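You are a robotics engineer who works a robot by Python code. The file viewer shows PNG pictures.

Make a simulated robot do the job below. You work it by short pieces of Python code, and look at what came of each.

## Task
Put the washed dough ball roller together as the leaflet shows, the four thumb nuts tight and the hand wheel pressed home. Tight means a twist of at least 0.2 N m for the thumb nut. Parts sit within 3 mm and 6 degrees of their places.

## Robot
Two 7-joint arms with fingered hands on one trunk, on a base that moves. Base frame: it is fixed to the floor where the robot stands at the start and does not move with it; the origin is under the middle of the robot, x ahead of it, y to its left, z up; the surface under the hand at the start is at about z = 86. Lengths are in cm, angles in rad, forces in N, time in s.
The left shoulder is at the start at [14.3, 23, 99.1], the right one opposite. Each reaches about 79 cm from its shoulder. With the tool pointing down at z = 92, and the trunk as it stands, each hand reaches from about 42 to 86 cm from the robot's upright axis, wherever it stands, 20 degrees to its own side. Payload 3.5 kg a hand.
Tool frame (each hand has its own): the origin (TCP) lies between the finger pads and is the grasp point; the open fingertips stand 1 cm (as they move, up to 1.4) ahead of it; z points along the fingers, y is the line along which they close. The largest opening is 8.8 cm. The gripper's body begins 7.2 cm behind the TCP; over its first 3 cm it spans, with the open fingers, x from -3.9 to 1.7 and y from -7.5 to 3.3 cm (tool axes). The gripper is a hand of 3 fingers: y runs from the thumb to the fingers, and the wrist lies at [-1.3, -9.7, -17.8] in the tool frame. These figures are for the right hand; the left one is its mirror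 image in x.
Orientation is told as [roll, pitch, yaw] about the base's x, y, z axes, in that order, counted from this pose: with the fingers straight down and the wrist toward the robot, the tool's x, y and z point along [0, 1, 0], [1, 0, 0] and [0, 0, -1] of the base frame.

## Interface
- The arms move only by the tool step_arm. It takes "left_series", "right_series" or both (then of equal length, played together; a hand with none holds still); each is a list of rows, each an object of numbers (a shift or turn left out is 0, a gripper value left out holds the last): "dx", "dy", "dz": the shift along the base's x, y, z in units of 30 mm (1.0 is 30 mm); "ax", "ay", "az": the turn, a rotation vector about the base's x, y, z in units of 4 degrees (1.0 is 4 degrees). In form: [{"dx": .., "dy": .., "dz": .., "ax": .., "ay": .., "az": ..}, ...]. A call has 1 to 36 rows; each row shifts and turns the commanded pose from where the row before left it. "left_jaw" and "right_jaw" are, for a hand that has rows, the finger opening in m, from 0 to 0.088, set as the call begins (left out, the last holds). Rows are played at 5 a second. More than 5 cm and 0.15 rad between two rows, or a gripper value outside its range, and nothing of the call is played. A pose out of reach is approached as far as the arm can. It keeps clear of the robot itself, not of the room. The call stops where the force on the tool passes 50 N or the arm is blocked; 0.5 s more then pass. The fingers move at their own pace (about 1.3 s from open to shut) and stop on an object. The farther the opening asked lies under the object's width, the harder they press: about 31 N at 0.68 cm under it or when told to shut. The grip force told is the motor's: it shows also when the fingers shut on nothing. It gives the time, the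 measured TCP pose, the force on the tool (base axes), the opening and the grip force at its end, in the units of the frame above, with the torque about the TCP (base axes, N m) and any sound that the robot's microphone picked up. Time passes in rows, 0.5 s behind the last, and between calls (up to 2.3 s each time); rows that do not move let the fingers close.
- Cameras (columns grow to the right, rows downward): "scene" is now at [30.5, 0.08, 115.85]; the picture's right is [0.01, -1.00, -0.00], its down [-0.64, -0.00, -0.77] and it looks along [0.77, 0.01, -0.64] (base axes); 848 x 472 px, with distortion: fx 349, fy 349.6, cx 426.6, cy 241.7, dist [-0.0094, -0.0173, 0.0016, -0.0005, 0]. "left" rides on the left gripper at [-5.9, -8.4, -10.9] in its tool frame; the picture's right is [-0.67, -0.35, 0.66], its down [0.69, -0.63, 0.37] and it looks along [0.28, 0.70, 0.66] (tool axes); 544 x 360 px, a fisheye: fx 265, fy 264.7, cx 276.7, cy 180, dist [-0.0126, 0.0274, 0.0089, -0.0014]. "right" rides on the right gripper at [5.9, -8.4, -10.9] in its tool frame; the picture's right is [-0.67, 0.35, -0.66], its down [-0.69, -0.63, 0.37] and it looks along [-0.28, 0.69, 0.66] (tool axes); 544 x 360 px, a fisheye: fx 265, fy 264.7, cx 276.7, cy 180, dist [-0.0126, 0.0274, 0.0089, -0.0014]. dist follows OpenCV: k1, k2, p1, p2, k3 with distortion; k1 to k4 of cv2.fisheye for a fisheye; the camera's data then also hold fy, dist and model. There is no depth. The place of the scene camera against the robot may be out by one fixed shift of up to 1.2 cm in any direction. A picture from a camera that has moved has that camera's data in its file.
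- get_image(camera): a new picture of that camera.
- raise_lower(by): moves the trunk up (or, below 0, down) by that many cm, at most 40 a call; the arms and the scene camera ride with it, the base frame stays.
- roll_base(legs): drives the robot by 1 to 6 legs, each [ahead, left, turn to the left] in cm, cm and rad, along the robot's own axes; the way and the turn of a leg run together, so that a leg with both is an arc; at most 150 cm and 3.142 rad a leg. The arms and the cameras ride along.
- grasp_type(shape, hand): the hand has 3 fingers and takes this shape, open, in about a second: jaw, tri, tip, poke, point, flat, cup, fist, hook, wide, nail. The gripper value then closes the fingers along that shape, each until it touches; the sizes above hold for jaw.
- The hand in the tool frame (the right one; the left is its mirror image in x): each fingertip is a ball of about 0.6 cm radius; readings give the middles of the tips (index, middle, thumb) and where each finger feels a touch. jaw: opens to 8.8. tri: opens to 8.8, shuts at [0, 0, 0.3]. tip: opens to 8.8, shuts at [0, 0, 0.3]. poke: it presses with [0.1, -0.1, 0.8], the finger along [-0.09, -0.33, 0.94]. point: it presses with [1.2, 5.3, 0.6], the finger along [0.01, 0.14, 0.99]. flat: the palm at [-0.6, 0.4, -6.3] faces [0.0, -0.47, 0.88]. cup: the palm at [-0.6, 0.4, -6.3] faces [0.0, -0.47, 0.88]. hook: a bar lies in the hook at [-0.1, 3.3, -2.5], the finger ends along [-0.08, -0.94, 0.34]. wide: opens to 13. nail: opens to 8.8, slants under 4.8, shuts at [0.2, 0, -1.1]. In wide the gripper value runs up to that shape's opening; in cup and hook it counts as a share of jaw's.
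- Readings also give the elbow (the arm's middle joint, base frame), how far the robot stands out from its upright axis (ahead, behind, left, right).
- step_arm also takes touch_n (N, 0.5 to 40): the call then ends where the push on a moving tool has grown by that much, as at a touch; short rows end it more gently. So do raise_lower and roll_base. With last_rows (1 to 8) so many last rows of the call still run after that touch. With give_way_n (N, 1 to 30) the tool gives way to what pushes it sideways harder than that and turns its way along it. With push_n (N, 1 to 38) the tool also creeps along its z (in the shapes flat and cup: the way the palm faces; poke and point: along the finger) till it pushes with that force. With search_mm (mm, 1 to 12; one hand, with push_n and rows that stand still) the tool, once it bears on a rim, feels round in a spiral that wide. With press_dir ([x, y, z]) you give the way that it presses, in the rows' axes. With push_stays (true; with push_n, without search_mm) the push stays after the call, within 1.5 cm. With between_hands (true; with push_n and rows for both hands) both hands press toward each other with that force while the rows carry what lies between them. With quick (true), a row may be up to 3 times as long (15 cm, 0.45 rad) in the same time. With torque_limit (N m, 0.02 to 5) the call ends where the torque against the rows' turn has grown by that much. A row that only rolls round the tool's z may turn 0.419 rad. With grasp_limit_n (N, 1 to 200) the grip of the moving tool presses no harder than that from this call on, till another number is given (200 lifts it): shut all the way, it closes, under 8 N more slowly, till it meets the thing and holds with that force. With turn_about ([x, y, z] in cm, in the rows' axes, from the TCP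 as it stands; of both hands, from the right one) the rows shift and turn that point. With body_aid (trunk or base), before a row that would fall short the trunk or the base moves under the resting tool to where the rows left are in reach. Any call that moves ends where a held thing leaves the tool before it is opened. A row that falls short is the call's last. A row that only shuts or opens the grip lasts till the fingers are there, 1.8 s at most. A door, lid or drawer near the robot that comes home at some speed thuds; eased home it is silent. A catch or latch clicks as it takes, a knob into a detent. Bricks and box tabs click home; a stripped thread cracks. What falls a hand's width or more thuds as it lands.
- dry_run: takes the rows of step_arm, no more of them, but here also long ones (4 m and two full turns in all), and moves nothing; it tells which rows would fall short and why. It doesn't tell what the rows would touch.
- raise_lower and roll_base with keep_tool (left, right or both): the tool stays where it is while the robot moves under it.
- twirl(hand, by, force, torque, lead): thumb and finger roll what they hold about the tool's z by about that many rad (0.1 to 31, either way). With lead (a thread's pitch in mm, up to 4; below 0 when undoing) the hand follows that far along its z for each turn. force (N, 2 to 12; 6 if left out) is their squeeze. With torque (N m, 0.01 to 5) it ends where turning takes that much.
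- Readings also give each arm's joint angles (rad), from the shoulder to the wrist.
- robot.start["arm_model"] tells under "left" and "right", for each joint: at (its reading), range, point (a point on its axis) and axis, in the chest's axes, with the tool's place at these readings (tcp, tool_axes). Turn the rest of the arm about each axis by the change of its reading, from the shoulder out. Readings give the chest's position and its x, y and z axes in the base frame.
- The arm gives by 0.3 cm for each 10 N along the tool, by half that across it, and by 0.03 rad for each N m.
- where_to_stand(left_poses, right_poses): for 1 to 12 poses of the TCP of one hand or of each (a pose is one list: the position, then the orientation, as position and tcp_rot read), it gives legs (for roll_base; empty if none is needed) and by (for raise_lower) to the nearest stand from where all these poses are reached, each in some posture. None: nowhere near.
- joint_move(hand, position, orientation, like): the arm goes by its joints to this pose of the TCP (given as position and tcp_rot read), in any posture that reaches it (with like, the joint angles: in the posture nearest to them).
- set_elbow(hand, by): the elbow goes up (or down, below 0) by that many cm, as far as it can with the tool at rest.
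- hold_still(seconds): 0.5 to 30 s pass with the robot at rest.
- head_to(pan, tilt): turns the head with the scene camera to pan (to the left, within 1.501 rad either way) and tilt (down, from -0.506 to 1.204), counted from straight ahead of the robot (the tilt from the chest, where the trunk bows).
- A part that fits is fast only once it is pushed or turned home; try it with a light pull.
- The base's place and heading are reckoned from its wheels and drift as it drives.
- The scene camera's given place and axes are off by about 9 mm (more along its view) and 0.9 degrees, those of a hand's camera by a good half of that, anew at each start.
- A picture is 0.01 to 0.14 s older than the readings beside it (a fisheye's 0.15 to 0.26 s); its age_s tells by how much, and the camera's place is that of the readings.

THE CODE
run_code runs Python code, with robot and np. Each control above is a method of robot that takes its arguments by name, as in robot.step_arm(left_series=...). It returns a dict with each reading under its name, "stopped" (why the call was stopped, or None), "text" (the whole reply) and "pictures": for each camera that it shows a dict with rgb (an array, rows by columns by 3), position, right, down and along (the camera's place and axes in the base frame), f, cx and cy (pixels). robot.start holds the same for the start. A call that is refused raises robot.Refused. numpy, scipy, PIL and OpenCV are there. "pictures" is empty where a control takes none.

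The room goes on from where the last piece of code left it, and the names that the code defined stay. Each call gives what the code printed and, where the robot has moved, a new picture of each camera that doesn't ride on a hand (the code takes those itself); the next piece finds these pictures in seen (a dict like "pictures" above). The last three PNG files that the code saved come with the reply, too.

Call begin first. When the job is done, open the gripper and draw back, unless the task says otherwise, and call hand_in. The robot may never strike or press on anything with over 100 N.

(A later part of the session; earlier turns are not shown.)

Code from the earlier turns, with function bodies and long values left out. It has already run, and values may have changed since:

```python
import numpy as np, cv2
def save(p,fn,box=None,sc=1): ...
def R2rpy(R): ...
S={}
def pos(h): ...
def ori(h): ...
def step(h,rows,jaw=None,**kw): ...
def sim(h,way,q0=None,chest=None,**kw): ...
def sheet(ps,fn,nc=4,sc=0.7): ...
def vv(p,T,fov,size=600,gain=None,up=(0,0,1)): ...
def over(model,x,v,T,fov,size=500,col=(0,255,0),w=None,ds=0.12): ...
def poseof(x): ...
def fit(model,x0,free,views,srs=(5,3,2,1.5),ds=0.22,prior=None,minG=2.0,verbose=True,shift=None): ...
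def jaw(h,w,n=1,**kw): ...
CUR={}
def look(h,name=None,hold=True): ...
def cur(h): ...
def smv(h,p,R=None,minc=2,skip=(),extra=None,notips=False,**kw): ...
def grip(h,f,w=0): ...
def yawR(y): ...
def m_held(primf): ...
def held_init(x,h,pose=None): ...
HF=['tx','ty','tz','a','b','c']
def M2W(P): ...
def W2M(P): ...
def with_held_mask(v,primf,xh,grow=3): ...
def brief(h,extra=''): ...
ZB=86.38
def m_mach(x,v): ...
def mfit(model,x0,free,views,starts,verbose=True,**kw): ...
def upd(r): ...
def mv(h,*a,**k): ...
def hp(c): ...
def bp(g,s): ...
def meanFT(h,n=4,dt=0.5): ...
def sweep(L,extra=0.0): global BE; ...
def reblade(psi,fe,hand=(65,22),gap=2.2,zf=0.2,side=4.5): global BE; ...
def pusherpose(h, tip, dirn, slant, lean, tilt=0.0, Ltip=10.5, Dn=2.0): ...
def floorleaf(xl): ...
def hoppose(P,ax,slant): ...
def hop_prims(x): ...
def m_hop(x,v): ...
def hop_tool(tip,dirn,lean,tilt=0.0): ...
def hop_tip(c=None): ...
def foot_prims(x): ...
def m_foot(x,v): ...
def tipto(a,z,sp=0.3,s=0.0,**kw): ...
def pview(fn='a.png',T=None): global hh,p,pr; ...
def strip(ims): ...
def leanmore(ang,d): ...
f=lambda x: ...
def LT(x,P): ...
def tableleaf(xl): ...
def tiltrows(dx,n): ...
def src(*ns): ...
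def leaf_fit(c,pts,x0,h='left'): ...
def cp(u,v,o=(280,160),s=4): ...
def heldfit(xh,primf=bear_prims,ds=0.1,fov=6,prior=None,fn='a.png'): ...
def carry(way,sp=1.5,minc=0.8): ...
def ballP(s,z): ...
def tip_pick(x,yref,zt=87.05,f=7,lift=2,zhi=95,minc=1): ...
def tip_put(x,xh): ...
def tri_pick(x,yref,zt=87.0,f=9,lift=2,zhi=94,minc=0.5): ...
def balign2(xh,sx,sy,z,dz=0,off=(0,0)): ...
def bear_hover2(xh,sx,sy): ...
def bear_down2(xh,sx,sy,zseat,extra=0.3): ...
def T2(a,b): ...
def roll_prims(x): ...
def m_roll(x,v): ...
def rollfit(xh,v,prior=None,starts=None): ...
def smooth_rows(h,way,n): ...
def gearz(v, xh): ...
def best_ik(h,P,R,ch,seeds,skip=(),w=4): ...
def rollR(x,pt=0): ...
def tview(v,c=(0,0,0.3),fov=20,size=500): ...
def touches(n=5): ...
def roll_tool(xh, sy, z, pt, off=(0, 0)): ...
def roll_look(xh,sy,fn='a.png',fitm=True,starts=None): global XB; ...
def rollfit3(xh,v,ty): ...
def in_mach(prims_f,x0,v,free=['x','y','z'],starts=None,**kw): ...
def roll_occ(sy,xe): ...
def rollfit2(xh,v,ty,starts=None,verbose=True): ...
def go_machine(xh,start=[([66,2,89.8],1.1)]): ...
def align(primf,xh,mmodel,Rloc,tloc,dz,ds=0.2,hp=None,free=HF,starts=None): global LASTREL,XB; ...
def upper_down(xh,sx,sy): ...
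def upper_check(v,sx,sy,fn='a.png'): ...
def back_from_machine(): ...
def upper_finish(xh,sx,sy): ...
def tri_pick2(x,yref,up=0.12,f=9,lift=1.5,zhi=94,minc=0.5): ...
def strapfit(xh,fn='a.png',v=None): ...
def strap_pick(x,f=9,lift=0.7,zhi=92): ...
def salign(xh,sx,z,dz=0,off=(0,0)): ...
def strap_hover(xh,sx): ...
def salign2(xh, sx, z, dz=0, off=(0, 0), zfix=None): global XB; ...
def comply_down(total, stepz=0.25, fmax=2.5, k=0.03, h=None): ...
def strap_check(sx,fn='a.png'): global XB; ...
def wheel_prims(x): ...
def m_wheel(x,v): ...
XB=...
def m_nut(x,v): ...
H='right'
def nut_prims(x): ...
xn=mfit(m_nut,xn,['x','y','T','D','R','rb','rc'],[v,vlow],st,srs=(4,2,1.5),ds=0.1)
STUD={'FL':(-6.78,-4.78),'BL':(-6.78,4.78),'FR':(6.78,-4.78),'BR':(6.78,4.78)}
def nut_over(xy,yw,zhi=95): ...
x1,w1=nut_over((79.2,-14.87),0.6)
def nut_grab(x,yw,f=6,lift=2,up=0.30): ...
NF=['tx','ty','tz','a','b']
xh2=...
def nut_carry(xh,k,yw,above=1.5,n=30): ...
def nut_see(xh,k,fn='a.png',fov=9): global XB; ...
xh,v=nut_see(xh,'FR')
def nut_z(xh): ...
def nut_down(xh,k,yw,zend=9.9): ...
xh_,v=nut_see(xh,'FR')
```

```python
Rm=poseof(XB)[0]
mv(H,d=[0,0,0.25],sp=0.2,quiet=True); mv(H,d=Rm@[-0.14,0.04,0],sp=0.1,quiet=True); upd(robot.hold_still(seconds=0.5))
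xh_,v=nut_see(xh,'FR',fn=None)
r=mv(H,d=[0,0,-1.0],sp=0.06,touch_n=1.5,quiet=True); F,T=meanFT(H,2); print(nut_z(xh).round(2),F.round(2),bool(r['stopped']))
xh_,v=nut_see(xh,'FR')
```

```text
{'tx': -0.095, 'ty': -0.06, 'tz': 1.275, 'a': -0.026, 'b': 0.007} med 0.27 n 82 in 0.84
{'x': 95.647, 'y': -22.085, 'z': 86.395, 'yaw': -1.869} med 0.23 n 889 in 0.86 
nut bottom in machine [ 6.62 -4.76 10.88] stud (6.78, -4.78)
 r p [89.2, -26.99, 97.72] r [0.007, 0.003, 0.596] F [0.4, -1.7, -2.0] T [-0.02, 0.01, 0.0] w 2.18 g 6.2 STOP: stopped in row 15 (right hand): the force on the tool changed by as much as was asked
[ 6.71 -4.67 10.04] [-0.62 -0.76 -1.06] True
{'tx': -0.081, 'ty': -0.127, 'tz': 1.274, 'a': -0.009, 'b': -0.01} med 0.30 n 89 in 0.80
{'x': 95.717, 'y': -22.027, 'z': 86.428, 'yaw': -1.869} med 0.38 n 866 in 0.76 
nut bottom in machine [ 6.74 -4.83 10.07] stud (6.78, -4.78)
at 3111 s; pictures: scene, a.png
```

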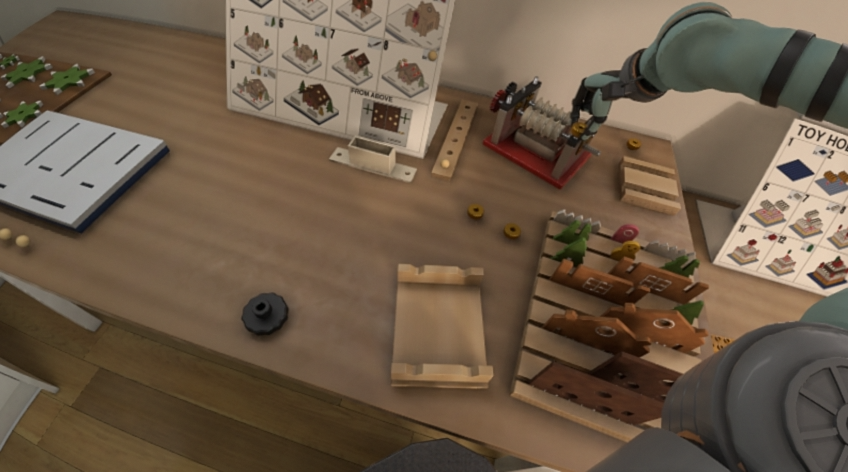

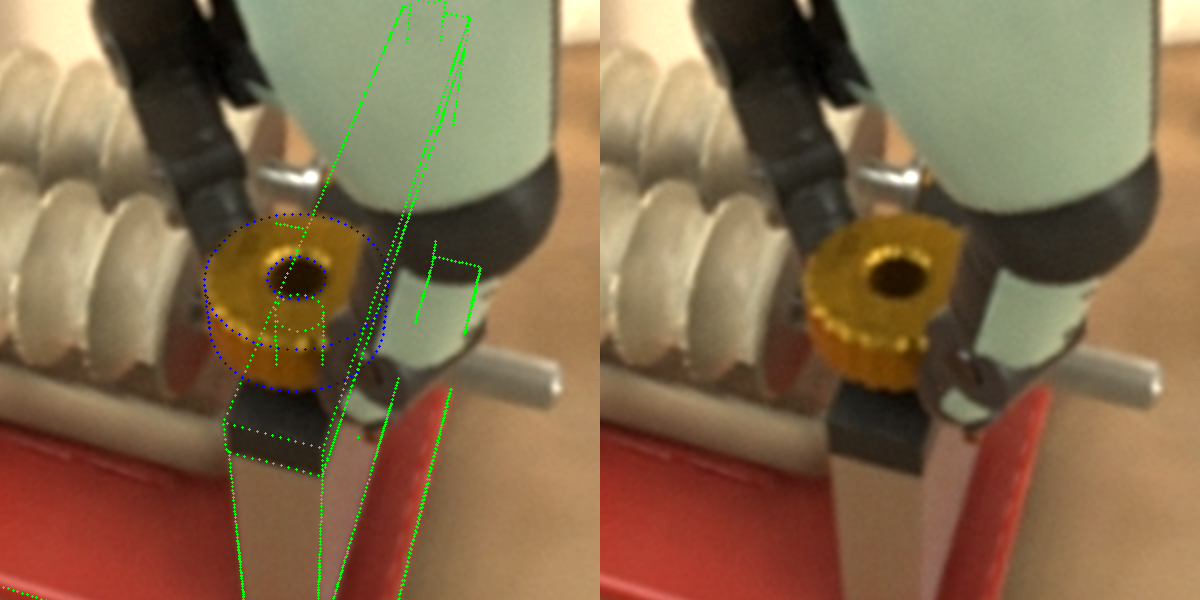

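```python
print(S['text'][-300:])
for i in range(5):
    mv(H,d=[0,0,-0.07],sp=0.04,quiet=True); F,T=meanFT(H,2); print(nut_z(xh).round(2),(F@Rm).round(2),T.round(3),S.get(H+'_touch'))
    if F[2]>1.0: break
```

```text
2, 121.93]
trunk travel left (down, up): [-19.9, 25.6]
robot x, y, heading: [20.37, -30.02, 0.866]
stands out: [51.1, 26.2, 55.6, 58.9]
chest position: [21.72, -28.41, 112.11]
chest axes: [[0.6386, 0.7497, -0.1735], [-0.7612, 0.6485, 0.0003], [0.1127, 0.1318, 0.9848]]
head pan, tilt: [-0.452, 0.799]
[ 6.8  -4.71  9.99] [ 0.65 -0.3   0.72] [ 0.01 -0.01  0.06] [[0.02, 1.24, 0.33], None, [-0.05, -1.24, 0.31]]
[ 6.84 -4.7   9.98] [-0.1  -0.67  1.72] [0.01 0.   0.01] [[-0.05, 1.24, 0.3], None, [0.02, -1.27, 0.21]]
at 3114 s; pictures: scene
```

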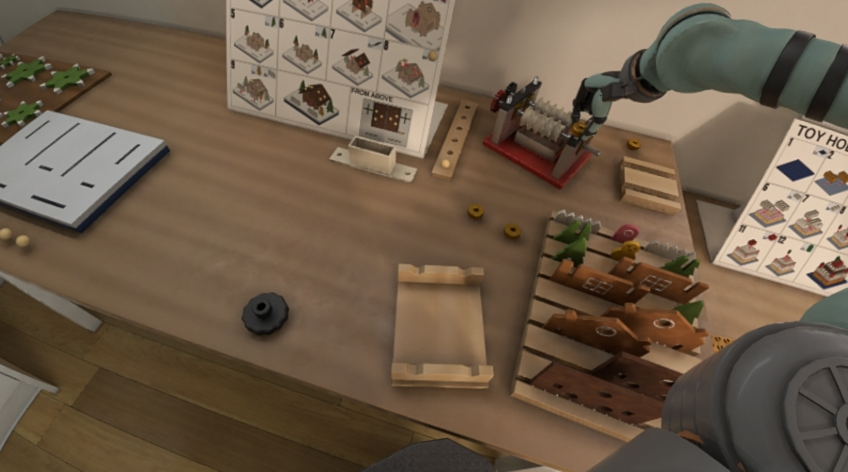

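```python
v_before=look(H)
r=upd(robot.twirl(hand=H,by=6.28,force=6,torque=0.15,lead=1.25)); CUR.pop(H,None); brief(H); print(r['text'][:600]); print(nut_z(xh).round(2))
def nut_on(k,z0=9.9,fn='a.png',v=None,free=['z']):
    global XB
    v=v or look(H); a,b=STUD[k]
    p=M2W([a,b,z0]); x=dict(xn,x=p[0],y=p[1],z=p[2])
    xh_=held_init(x,H)
    XB=fit(m_mach,dict(XB,z=ZB),['x','y','z','yaw'],[with_held_mask(v,nut_prims,xh_)],srs=(4,2,1.5),prior=dict(z=0.03,yaw=0.01))
    p=M2W([a,b,z0]); x=dict(xn,x=p[0],y=p[1],z=p[2])
    x=mfit(m_nut,x,free,[v],[dict(),dict(z=.2),dict(z=-.2),dict(z=-.4)],srs=(4,2,1.5),ds=0.1)
    print('nut bottom at machine',W2M([x['x'],x['y'],x['z']]).round(2))
    w=over(m_mach,XB,v,M2W([a,b,10.5]),9,600); w=over(m_nut,x,v,None,9,w=w,col=(0,0,255))
    if fn: sheet([w,vv(v,M2W([a,b,10.5]),9,600)],fn,2,1)
    return x
x_=nut_on('FR')
```

```text
r p [89.08, -27.2, 97.59] r [0.007, 0.003, 0.596] F [-1.7, 0.7, 0.2] T [-0.01, -0.03, 0.02] w 2.44 g 0.0 
   >> fingers rolled: 6.301 | strokes: 11
time_s: 3137.0
left_position: [3.54, 18.17, 102.05]
left_tcp_rot: [0.005, 0.006, 0.965]
left_ft_force: [-0.1, 0.1, -0.6]
left_ft_torque: [-0.02, 0.0, 0.04]
left_gripper_width: 3.36
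left_gripper_force: 0.0
left_shape: tri
left_fingertips: [[-0.73, 2.24, 0.37], [0.69, 2.37, 0.35], [0.08, -2.48, 0.2]]
left_joint angles: [-1.161, 1.129, 1.489, 2.478, 1.95, -1.286, 0.768]
left_elbow: [-24.73, -7.48, 115.69]
right_position: [89.08, -27.2, 97.59]
right_tcp_rot: [0.007, 0.003, 0.596]
right_ft_force: [-1.7, 0.7, 0.2]
right_ft_torque: [-0.01, -0.03, 0.02]
right_gripper_width: 2.44
right_gripper_force: 0
[ 7.   -4.78  9.89]
{'x': 95.772, 'y': -22.117, 'z': 86.424, 'yaw': -1.866} med 0.47 n 819 in 0.60 
{'z': 96.305} med 0.47 n 86 in 0.67
nut bottom at machine [ 6.78 -4.78  9.88]
at 3138 s; pictures: scene, a.png
```

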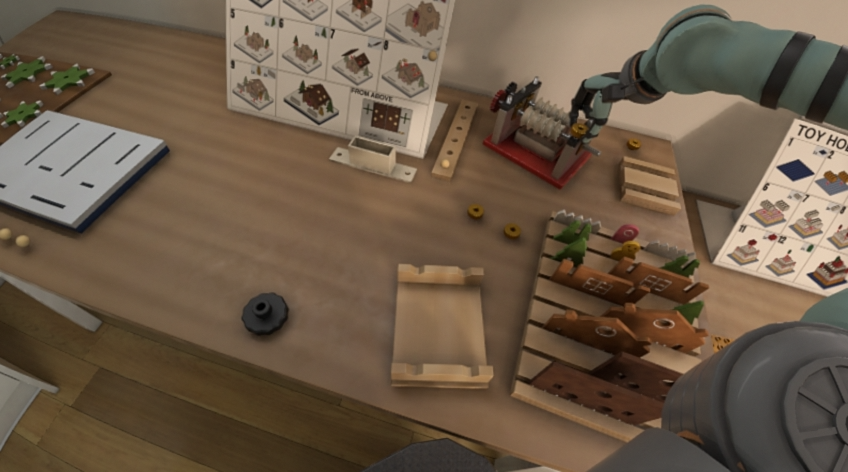

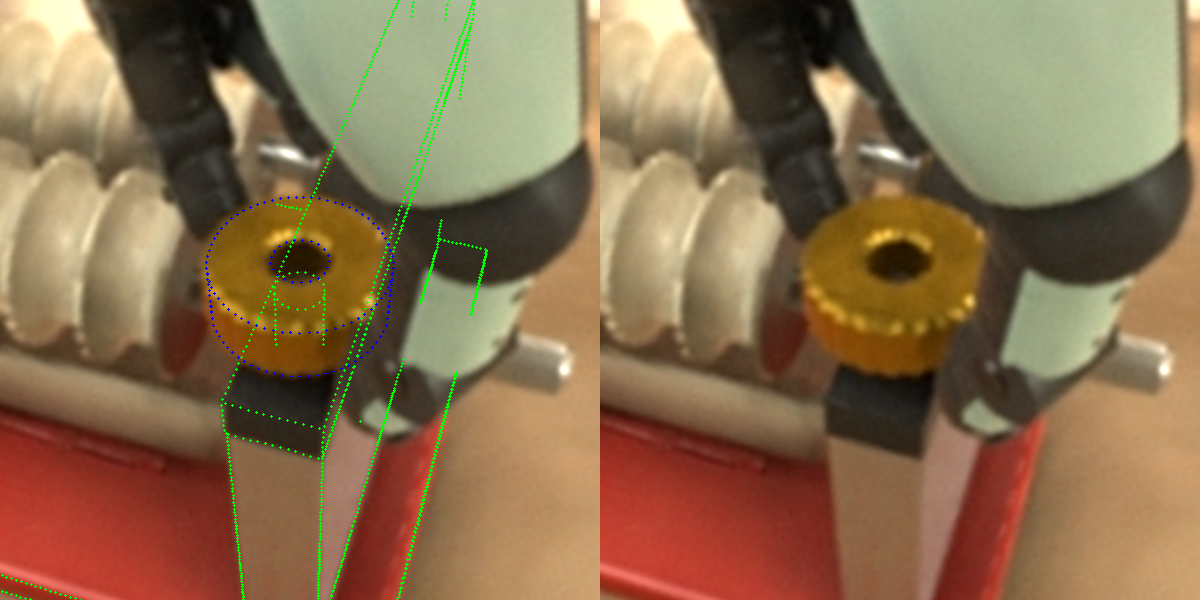

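```python
def centre_on(k,zn):
    a,b=STUD[k]; m=W2M(pos(H)+ori(H)@[0,0,0.3]); print('pinch axis in machine',m.round(2))
    d=Rm@np.array([a-m[0],b-m[1],0])+[0,0,zn+0.97-m[2]]; print('shift',d.round(2)); mv(H,d=d,sp=0.1,quiet=True)
Rm=poseof(XB)[0]
centre_on('FR',9.88)
r=upd(robot.twirl(hand=H,by=15,force=6,torque=0.12,lead=1.25)); CUR.pop(H,None); brief(H)
x_=nut_on('FR',9.6)
```

```text
pinch axis in machine [ 6.81 -4.93 10.87]
shift [ 0.15 -0.02 -0.02]
 r p [89.51, -26.66, 97.25] r [0.003, 0.012, -0.349] F [0.3, 0.0, -1.5] T [-0.04, 0.02, 0.01] w 3.33 g 0.1 
   >> fingers rolled: 14.992 | strokes: 23
{'x': 95.694, 'y': -22.126, 'z': 86.41, 'yaw': -1.87} med 0.30 n 966 in 0.74 
{'z': 95.922} med 0.53 n 88 in 0.55
nut bottom at machine [ 6.78 -4.78  9.51]
at 3202 s; pictures: scene, a.png
```

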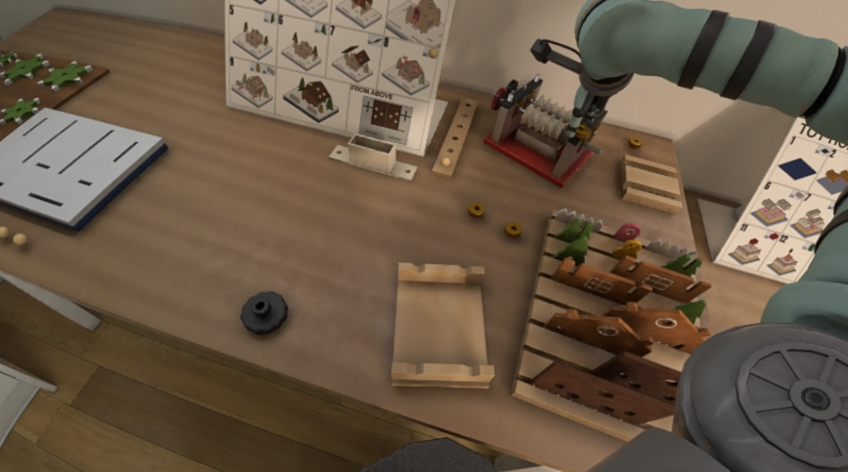

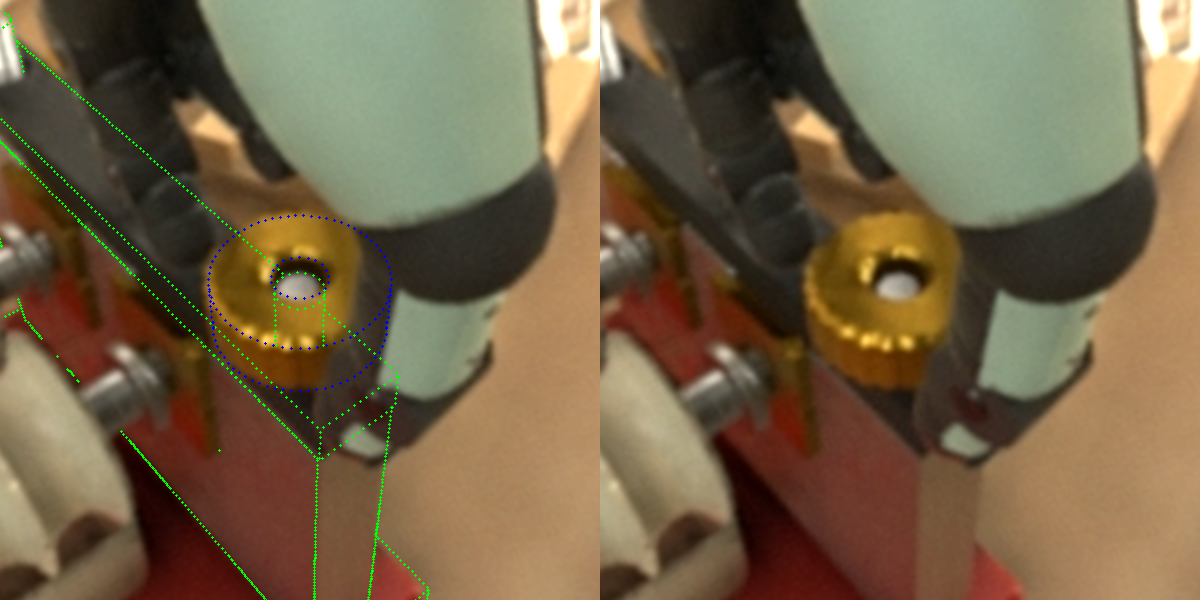

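```python
print(r['text'][-400:]); print(S[H+'_fingertips'],S[H+'_shape'])
jaw(H,4.0,n=3)
def on_stud(k,zn,yw,dz=0):
    a,b=STUD[k]; R=yawR(yw); mv(H,M2W([a,b,zn+0.97+0.3+dz]),R,sp=0.3,asp=0.12,quiet=True)
on_stud('FR',9.5,0.9)
x_=nut_on('FR',9.5); Rm=poseof(XB)[0]; centre_on('FR',9.47)
F0,T0=meanFT(H,3); print('free',F0.round(2),T0.round(3))
grip(H,10); F,T=meanFT(H,3); print((F@Rm).round(2),T.round(3),S.get(H+'_touch'))
```

```text
.742, -1.183, 1.881, 1.71, -1.82, 2.318]
right_elbow: [70.21, -51.5, 119.09]
trunk travel left (down, up): [-19.9, 25.6]
robot x, y, heading: [20.37, -30.02, 0.866]
stands out: [51.5, 26.2, 55.6, 59.1]
chest position: [21.79, -28.36, 111.71]
chest axes: [[0.6382, 0.7492, -0.1774], [-0.7612, 0.6485, 0.0001], [0.1151, 0.135, 0.9841]]
head pan, tilt: [-0.452, 0.799]
fingers rolled: 14.992
strokes: 23
[[0.02, 2.11, 0.25], [-0.72, -0.28, -4.02], [-0.02, -2.35, 0.21]] tip
{'x': 95.779, 'y': -22.039, 'z': 86.412, 'yaw': -1.869} med 0.38 n 755 in 0.74 
{'z': 95.952} med 0.39 n 124 in 0.71
nut bottom at machine [ 6.78 -4.78  9.54]
pinch axis in machine [ 6.83 -4.76 10.41]
shift [-0.    0.05  0.03]
free [-0.18  0.13 -0.09] [-0.02  0.01  0.01]
 r p [89.29, -27.09, 97.22] r [0.001, 0.001, 0.897] F [0.7, 2.5, 0.4] T [0.02, -0.03, -0.01] w 2.13 g 10.1 
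   tips [[-0.03, 1.64, 0.3], [-0.71, -0.34, -4.81], [0.03, -1.68, 0.19]]
[-2.59  0.51 -0.02] [ 0.02 -0.02  0.02] [[-0.06, 1.32, 0.31], None, [0.03, -1.28, 0.29]]
at 3212 s; pictures: scene, a.png
```

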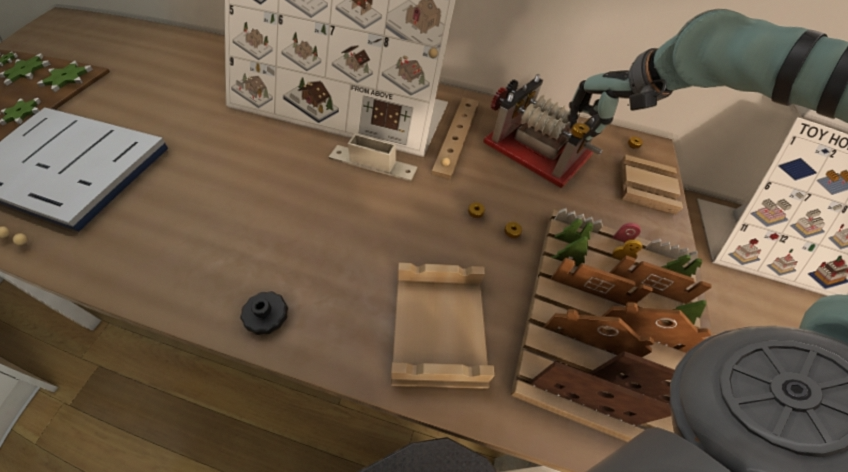

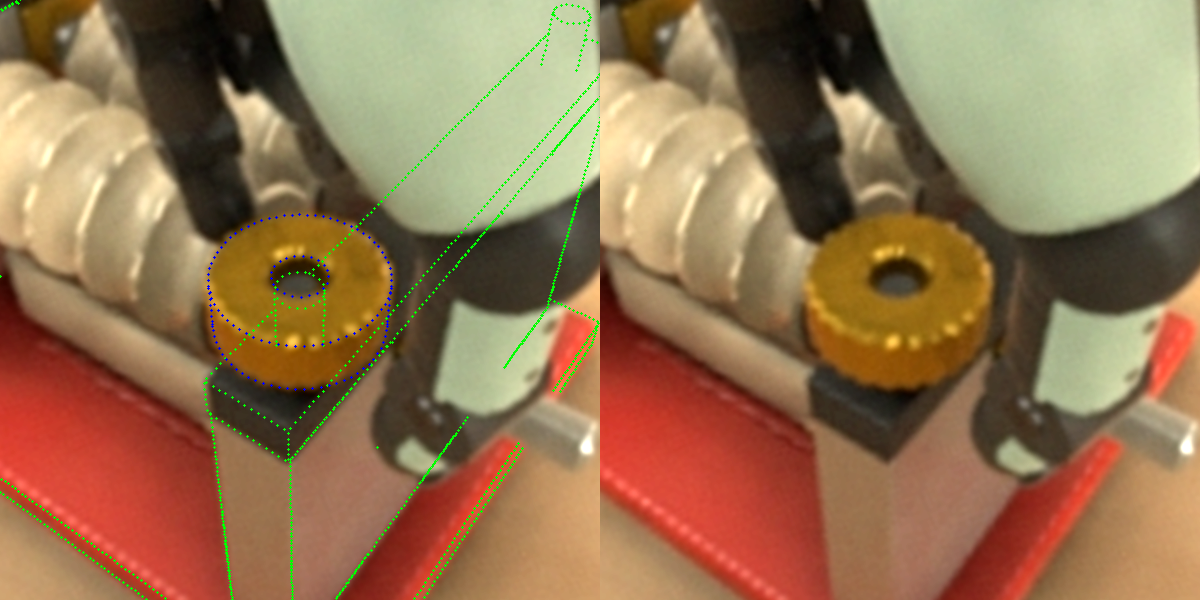

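```python
def yawnow(): return float(R2rpy(ori(H))[2])
def wturn(da,n=3,lead=0.15,lat=True,tl=None):
    F=np.array(S[H+'_mean force']); d=np.clip(np.where(np.abs(F[:2])>0.8,F[:2],0)*0.015,-0.05,0.05) if lat else np.zeros(2)
    dz=-lead*da/6.283
    rows=[dict(dx=float(d[0]/3/n),dy=float(d[1]/3/n),dz=float(dz/3/n),az=float(-np.degrees(da)/4/n))]*n+[{}]*2
    r=step(H,rows,**({'torque_limit':tl} if tl else {})); CUR.pop(H,None)
    F,T=meanFT(H,2); print('yaw %.2f'%yawnow(),'F',(F@Rm).round(1),'Tz %.3f'%T[2],'w',S[H+'_gripper_width'],S[H+'_gripper_force'],S.get(H+'_touch'),(r['stopped'] or '')[:90],[l for l in r['text'].split('\n') if 'sound' in l or 'heard' in l])
    return T[2],r
for i in range(5):
    tz,r=wturn(0.3)
    if abs(tz)>0.12: break
```

```text
yaw 0.60 F [-0.3  1.5 -0.1] Tz 0.085 w 2.11 10.5 [[0.09, 1.3, 0.4], None, [-0.1, -1.37, 0.25]]  []
yaw 0.30 F [-0.6  1.1 -0.1] Tz 0.150 w 2.1 9.9 [[-0.13, 1.15, 0.32], None, [-0.1, -1.29, 0.22]]  []
at 3216 s; pictures: scene
```

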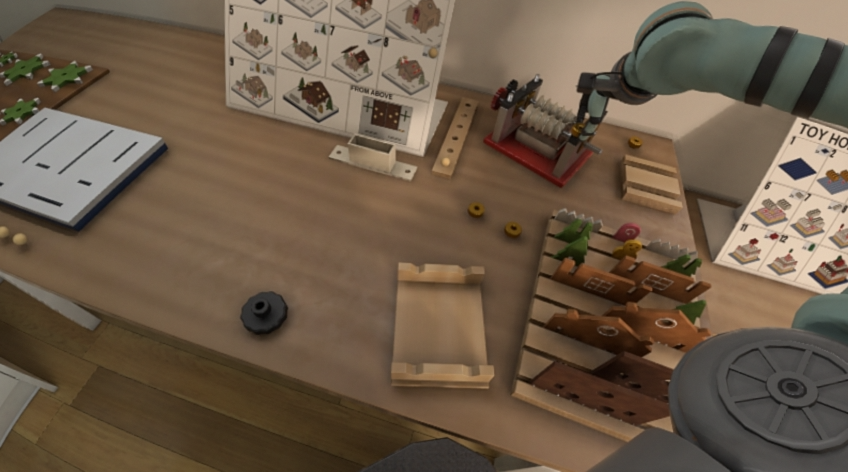

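```python
grip(H,22); F,T=meanFT(H,3); print((F@Rm).round(2),T.round(3))
for i in range(8):
    tz,r=wturn(0.15)
    if tz>0.30 or yawnow()<-0.5: break
F,T=meanFT(H,6); print((F@Rm).round(2),T.round(3),S[H+'_fingertips'])
x_=nut_on('FR',9.5)
```

```text
r p [89.27, -27.12, 97.25] r [0.002, 0.0, 0.296] F [1.1, 0.2, -0.1] T [0.04, -0.02, 0.15] w 1.75 g 21.6 
   tips [[0.13, 1.53, 0.34], [-0.73, -0.21, -4.92], [-0.16, -1.68, 0.26]]
[0.48 1.31 0.03] [ 0.   -0.03  0.2 ]
yaw 0.15 F [2.4 2.3 1.8] Tz 0.220 w 1.77 21.9 [[-0.06, 1.27, 0.34], None, [0.04, -1.33, 0.21]]  []
yaw 0.01 F [0.1 1.7 1.4] Tz 0.230 w 1.72 21.8 [[-0.09, 1.25, 0.32], None, [-0.11, -1.33, 0.22]]  []
yaw -0.14 F [-0.7  0.1  0.8] Tz 0.280 w 1.73 21.8 [[-0.05, 1.27, 0.38], None, [0.08, -1.38, 0.22]]  []
yaw -0.29 F [0.6 1.  1.6] Tz 0.280 w 1.77 21.7 [[0.04, 1.3, 0.36], None, [-0.03, -1.28, 0.22]]  []
yaw -0.44 F [ 0.1 -0.2  1.1] Tz 0.340 w 1.73 22.3 [[-0.02, 1.36, 0.42], None, [-0.02, -1.41, 0.22]]  []
[ 0.53 -0.3   1.22] [ 0.01 -0.04  0.34] [[0.11, 1.46, 0.35], [-0.71, -0.23, -5.0], [-0.04, -1.73, 0.2]]
{'x': 95.709, 'y': -22.117, 'z': 86.407, 'yaw': -1.871} med 0.34 n 973 in 0.67 
{'z': 95.884} med 0.45 n 78 in 0.63
nut bottom at machine [ 6.78 -4.78  9.48]
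at 3233 s; pictures: scene, a.png
```

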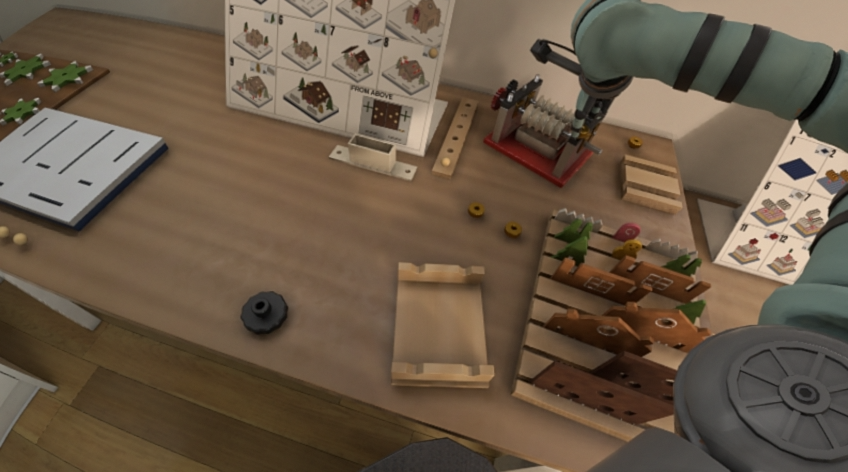

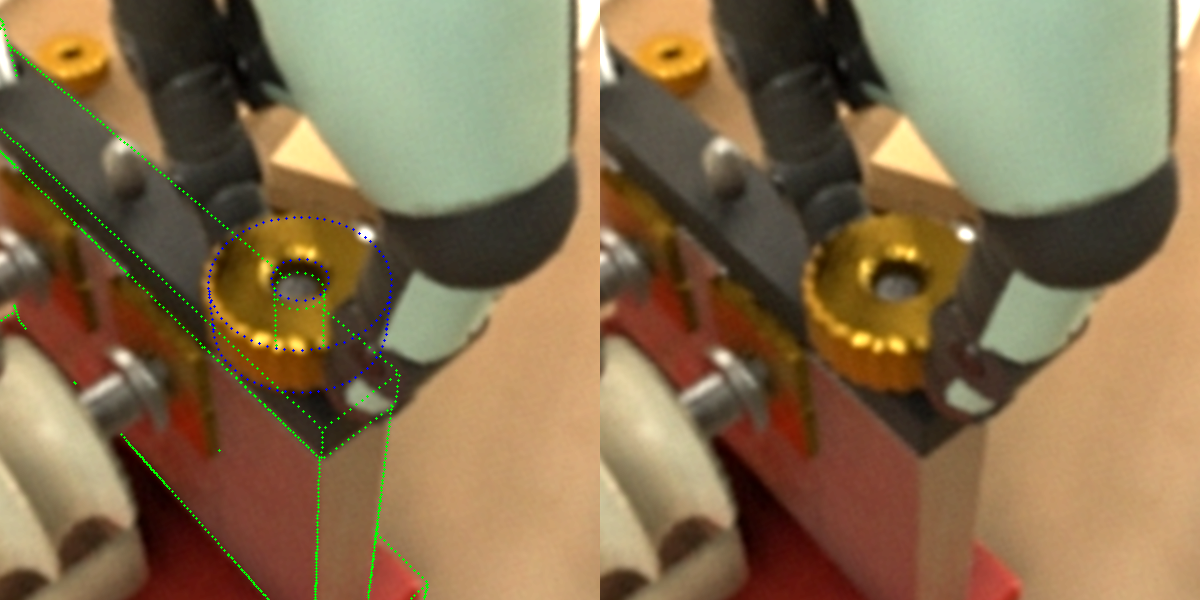

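```python
def nut_leave():
    step(H,[dict(az=float(np.degrees(0.02)/4))]); jaw(H,4.0,n=4); CUR.pop(H,None); p=cur(H)[0]
    mv(H,[p[0],p[1],101.5],sp=0.8,touch_n=4,quiet=True); brief(H)
nut_leave()
smv(H,[82,-19,101.5],yawR(0.6),sp=2.5,quiet=True,minc=1)
x1,w1=nut_over((73.8,-16.1),0.6); save(w1,'a.png')
```

```text
r p [89.33, -27.17, 101.5] r [0.003, -0.003, -0.43] F [0.6, -0.6, 0.4] T [0.01, -0.01, -0.04] w 4.03 g 0.1 
{'x': 73.776, 'y': -16.208} med 0.31 n 129 in 0.75
at 3245 s; pictures: scene, a.png
```

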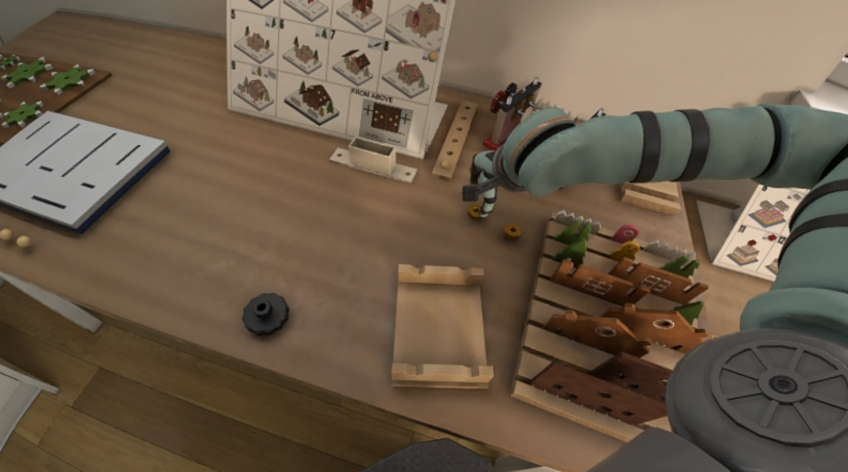

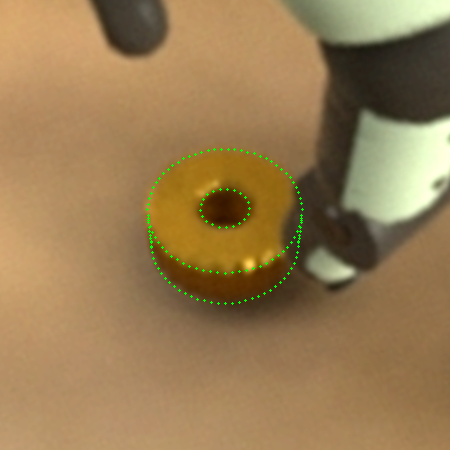

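```python
def nut_held(xh):
    v=look(H); xh=mfit(m_held(nut_prims),xh,NF,[v],[dict(),dict(ty=-.15),dict(ty=.15),dict(tx=.1),dict(tx=-.1)],srs=(4,2,1.5),ds=0.1,prior=dict(tz=0.05,a=.05,b=.05))
    print(S[H+'_gripper_width'],S.get(H+'_touch')); assert 1.8<S[H+'_gripper_width']<2.6 and abs(xh['tx'])<0.25 and max(abs(xh['a']),abs(xh['b']))<0.08
    return xh
xh=nut_held(nut_grab(x1,0.6))
nut_carry(xh,'BL',0.6,above=0.8,n=34)
xh,v=nut_see(xh,'BL')
```

```text
r p [73.79, -16.13, 87.06] r [-0.002, -0.004, 0.598] F [0.3, 0.9, 2.0] T [0.04, -0.03, 0.03] w 3.9 g 0.1 STOP: stopped in row 7 (right hand): the force on the tool changed by as much as was asked
touch z 87.06 True
 r p [73.82, -16.12, 87.26] r [-0.001, 0.006, 0.596] F [0.2, 1.1, -0.7] T [0.03, -0.04, 0.01] w 2.32 g 5.9 
   tips [[-0.02, 1.65, 0.3], [-0.64, -0.36, -4.78], [0.01, -1.74, 0.18]]
[[0.0, 1.33, 0.33], None, [0.01, -1.29, 0.26]]
{'tx': -0.075, 'ty': 0.017, 'tz': 1.361, 'a': 0.014, 'b': 0.002} med 0.30 n 90 in 0.82
2.32 [[0.02, 1.3, 0.32], None, [-0.06, -1.28, 0.19]]
[((5.3, 'table', 'tip'), np.float64(0.0), np.float64(0.19)), ((10.2, 'rack', 'finger'), np.float64(0.0), np.float64(0.26)), ((3.0, 'strapL', 'tip'), np.float64(0.0), np.float64(0.5)), ((1.3, 'strapL', 'tip'), np.float64(0.0), np.float64(0.97))]
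 r p [102.47, -17.2, 99.34] r [0.001, 0.001, 0.608] F [0.6, -0.6, -0.2] T [0.01, -0.03, -0.01] w 2.28 g 5.8 
{'tx': -0.062, 'ty': -0.063, 'tz': 1.364, 'a': -0.004, 'b': 0.006} med 0.25 n 89 in 0.87
{'x': 95.811, 'y': -22.043, 'z': 86.376, 'yaw': -1.871} med 0.25 n 415 in 0.87 
nut bottom in machine [-6.55  4.8  11.66] stud (-6.78, 4.78)
at 3262 s; pictures: scene, a.png
```

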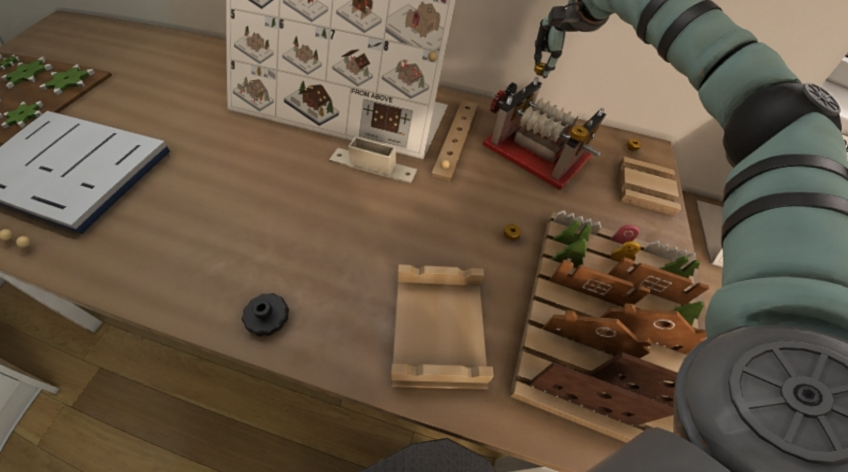

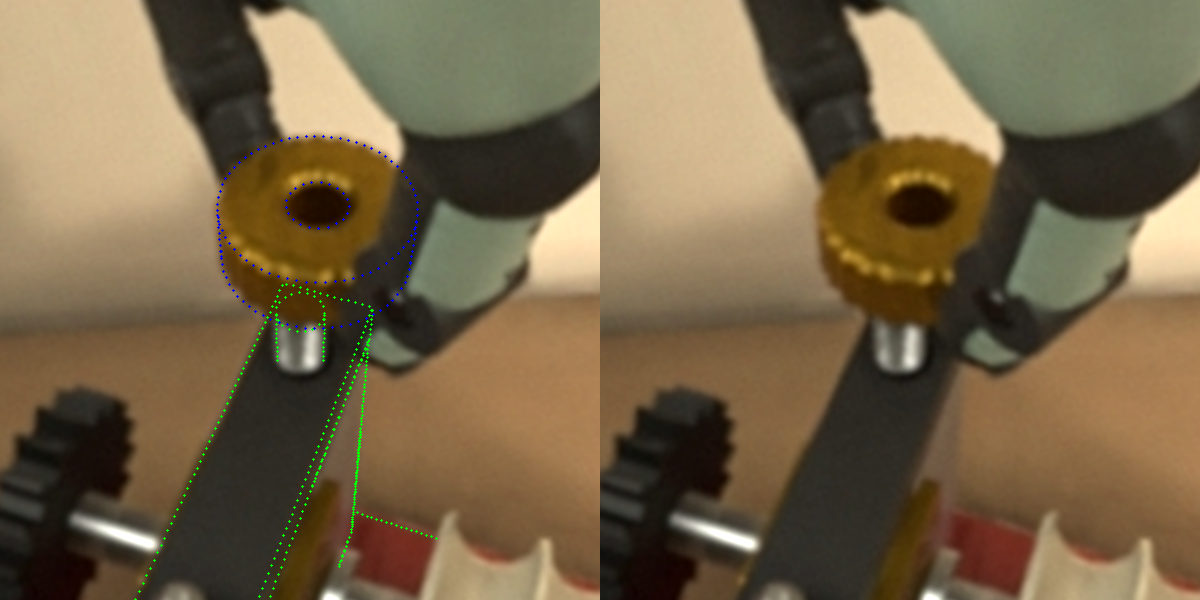

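```python
def nut_servo(xh,k,zt=11.15,n=3,tol=0.06):
    global Rm
    a,b=STUD[k]
    for i in range(n):
        xh_,v=nut_see(xh,k,fn=None); Rm=poseof(XB)[0]
        nb=W2M(v['tcp']+v['Rt']@[xh_['tx'],xh_['ty'],xh_['tz']]); e=np.array([a,b,zt])-nb
        if np.hypot(*e[:2])<tol and abs(e[2])<0.15: break
        mv(H,d=Rm@e,sp=0.15,quiet=True); upd(robot.hold_still(seconds=0.5))
    return xh_
def nut_seat(xh,k):
    z0=nut_z(xh)[2]
    r=mv(H,d=[0,0,9.85-z0],sp=0.06,touch_n=1.5,quiet=True); F,T=meanFT(H,2); print(nut_z(xh).round(2),(F@Rm).round(2),bool(r['stopped']))
    if nut_z(xh)[2]<10.3:
        for i in range(5):
            if F[2]>0.8: break
            mv(H,d=[0,0,-0.07],sp=0.04,quiet=True); F,T=meanFT(H,2); print(nut_z(xh).round(2),(F@Rm).round(2))
    return nut_see(xh,k)
xh_=nut_servo(xh,'BL'); xh_,v=nut_seat(xh,'BL')
```

```text
{'tx': -0.01, 'ty': -0.064, 'tz': 1.369, 'a': -0.013, 'b': 0.011} med 0.26 n 88 in 0.86
{'x': 95.806, 'y': -22.042, 'z': 86.377, 'yaw': -1.872} med 0.22 n 405 in 0.87 
nut bottom in machine [-6.57  4.76 11.66] stud (-6.78, 4.78)
{'tx': -0.058, 'ty': -0.056, 'tz': 1.37, 'a': -0.016, 'b': 0.009} med 0.29 n 88 in 0.82
{'x': 95.721, 'y': -22.005, 'z': 86.375, 'yaw': -1.871} med 0.22 n 394 in 0.85 
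nut bottom in machine [-6.8   4.95 11.19] stud (-6.78, 4.78)
{'tx': -0.062, 'ty': -0.062, 'tz': 1.368, 'a': -0.015, 'b': 0.007} med 0.27 n 89 in 0.84
{'x': 95.735, 'y': -22.009, 'z': 86.381, 'yaw': -1.871} med 0.20 n 402 in 0.84 
nut bottom in machine [-6.81  4.72 11.26] stud (-6.78, 4.78)
 r p [102.39, -16.94, 98.35] r [0.001, 0.001, 0.608] F [1.1, -0.1, 0.3] T [0.0, 0.0, 0.01] w 2.17 g 5.8 STOP: stopped in row 10 (right hand): the force on the tool changed by as much as was asked
[-6.71  4.84 10.55] [-1.56  0.52 -0.44] True
{'tx': -0.017, 'ty': -0.006, 'tz': 1.365, 'a': -0.015, 'b': 0.032} med 0.26 n 87 in 0.84
{'x': 95.754, 'y': -22.078, 'z': 86.378, 'yaw': -1.871} med 0.20 n 397 in 0.85 
nut bottom in machine [-6.8   4.82 10.59] stud (-6.78, 4.78)
at 3272 s; pictures: scene, a.png
```

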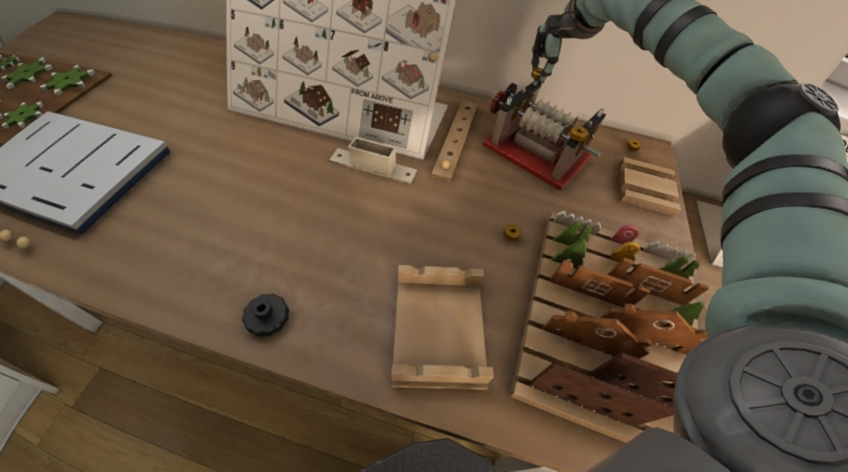

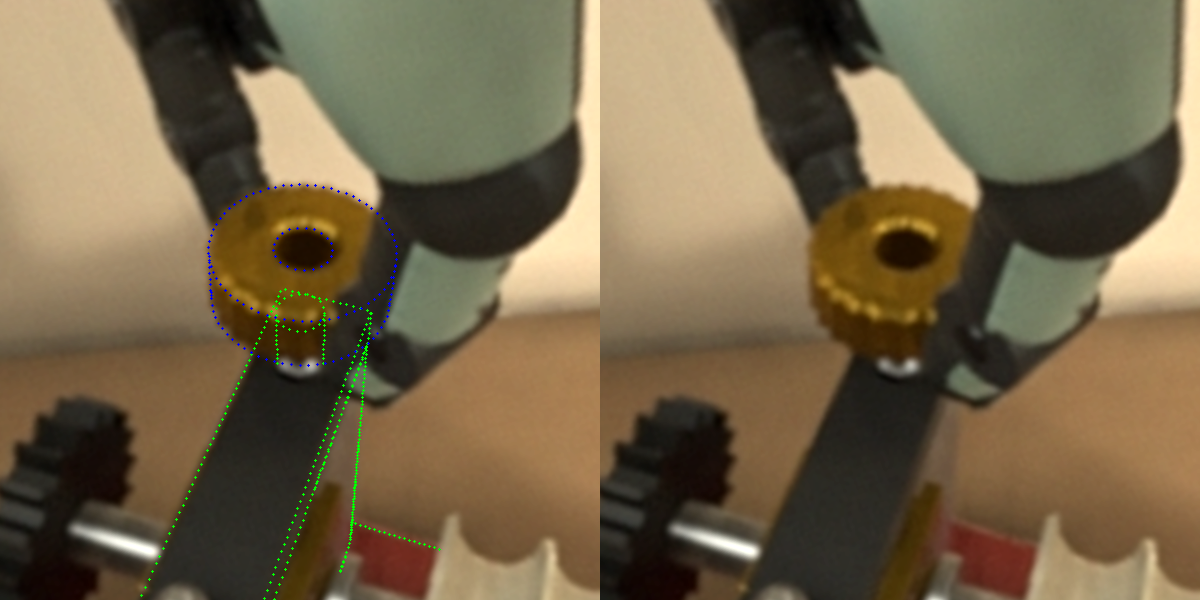

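```python
def nut_sink(xh,zmin=9.8):
    for i in range(14):
        F=np.array(S[H+'_mean force']); lat=np.clip(np.where(np.abs(F[:2])>0.5,F[:2],0)*0.03,-0.06,0.06); z=nut_z(xh)[2]; dz=0.15 if z>10.25 else 0.07
        step(H,[dict(dx=float(lat[0]/6),dy=float(lat[1]/6),dz=-dz/6)]*2+[{}]); CUR.pop(H,None); F,T=meanFT(H,2); print(nut_z(xh).round(2),(F@Rm).round(2))
        if F[2]>0.9 or nut_z(xh)[2]<zmin: break
nut_sink(xh); xh_,v=nut_see(xh,'BL')
```

```text
[-6.81  4.89 10.45] [-0.31  0.1  -0.82]
[-6.84  5.01 10.27] [-0.21 -0.05 -0.37]
[-6.86  4.81 10.11] [ 0.32  0.31 -0.3 ]
[-6.71  4.83 10.01] [-0.65  1.64 -0.39]
[-6.73  4.85 10.01] [ 0.27  0.69 -0.29]
[-6.71  4.88  9.97] [-0.55 -0.69  0.32]
[-6.8   5.    9.91] [-0.07  0.62  2.7 ]
{'tx': -0.14, 'ty': 0.049, 'tz': 1.36, 'a': -0.019, 'b': -0.013} med 0.30 n 91 in 0.87
{'x': 95.712, 'y': -22.082, 'z': 86.389, 'yaw': -1.871} med 0.22 n 389 in 0.85 
nut bottom in machine [-6.87  4.99 10.02] stud (-6.78, 4.78)
at 3285 s; pictures: scene, a.png
```

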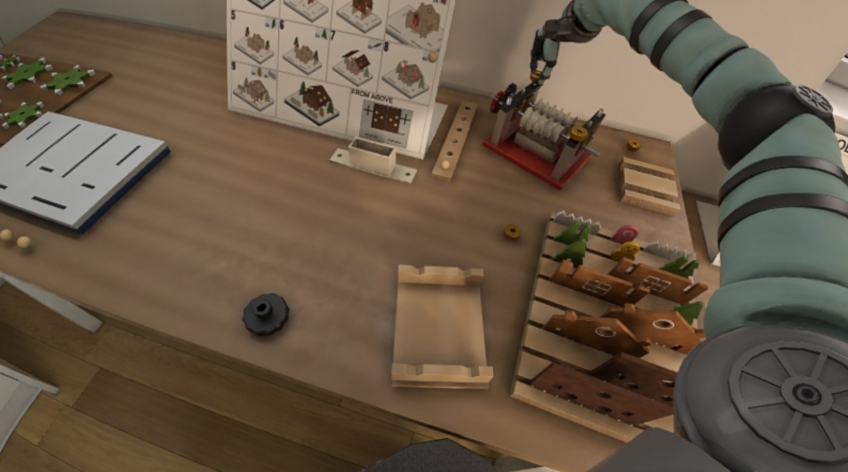

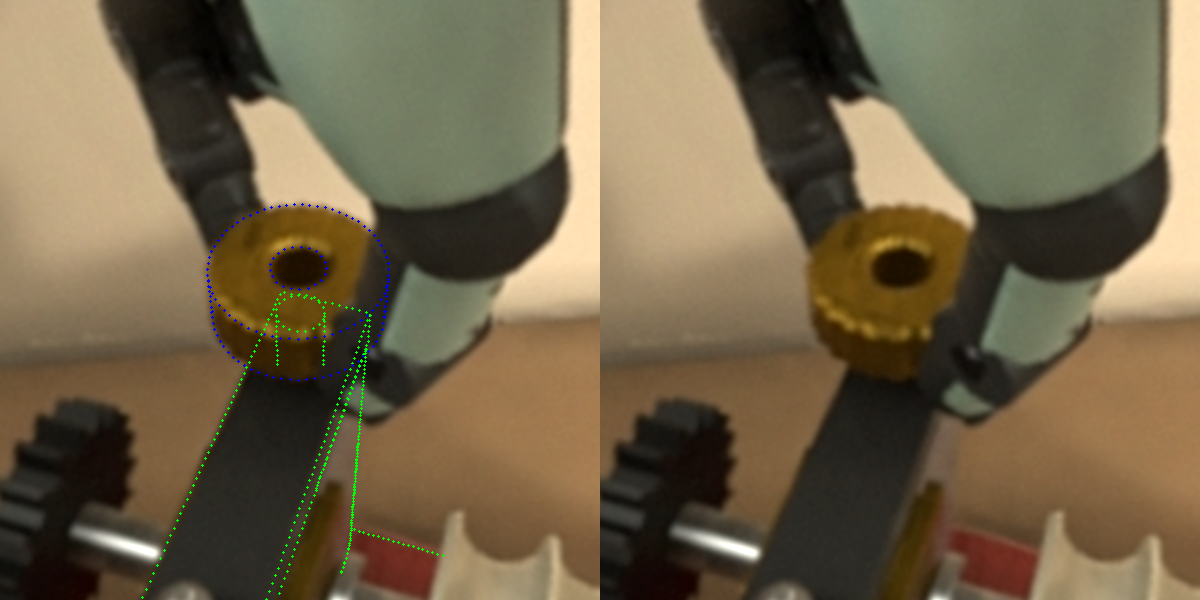

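```python
r=upd(robot.twirl(hand=H,by=6.28,force=6,lead=1.7)); CUR.pop(H,None); brief(H)
x_=nut_on('BL',9.85); Rm=poseof(XB)[0]; zn=W2M([x_['x'],x_['y'],x_['z']])[2]; centre_on('BL',zn)
r=upd(robot.twirl(hand=H,by=15,force=6,lead=1.7)); CUR.pop(H,None); brief(H)
x_=nut_on('BL',9.55)
```

```text
r p [102.53, -16.92, 97.47] r [0.001, 0.001, 0.608] F [-0.4, -0.1, 0.4] T [0.03, -0.01, -0.02] w 2.7 g 0.1 
   >> fingers rolled: 6.301 | strokes: 11
{'x': 95.773, 'y': -22.032, 'z': 86.38, 'yaw': -1.871} med 0.28 n 379 in 0.82 
{'z': 96.365} med 0.30 n 100 in 0.76
nut bottom at machine [-6.78  4.78  9.98]
pinch axis in machine [-6.87  4.95 10.79]
shift [-0.19 -0.04  0.16]
 r p [102.43, -16.47, 97.22] r [0.009, 0.011, 0.251] F [0.0, 0.6, 0.9] T [-0.01, 0.02, -0.01] w 2.8 g 0.0 
   >> fingers rolled: 14.992 | strokes: 23
{'x': 95.769, 'y': -22.057, 'z': 86.39, 'yaw': -1.876} med 0.27 n 258 in 0.81 
{'z': 96.057} med 0.48 n 75 in 0.64
nut bottom at machine [-6.78  4.78  9.67]
at 3376 s; pictures: scene, a.png
```

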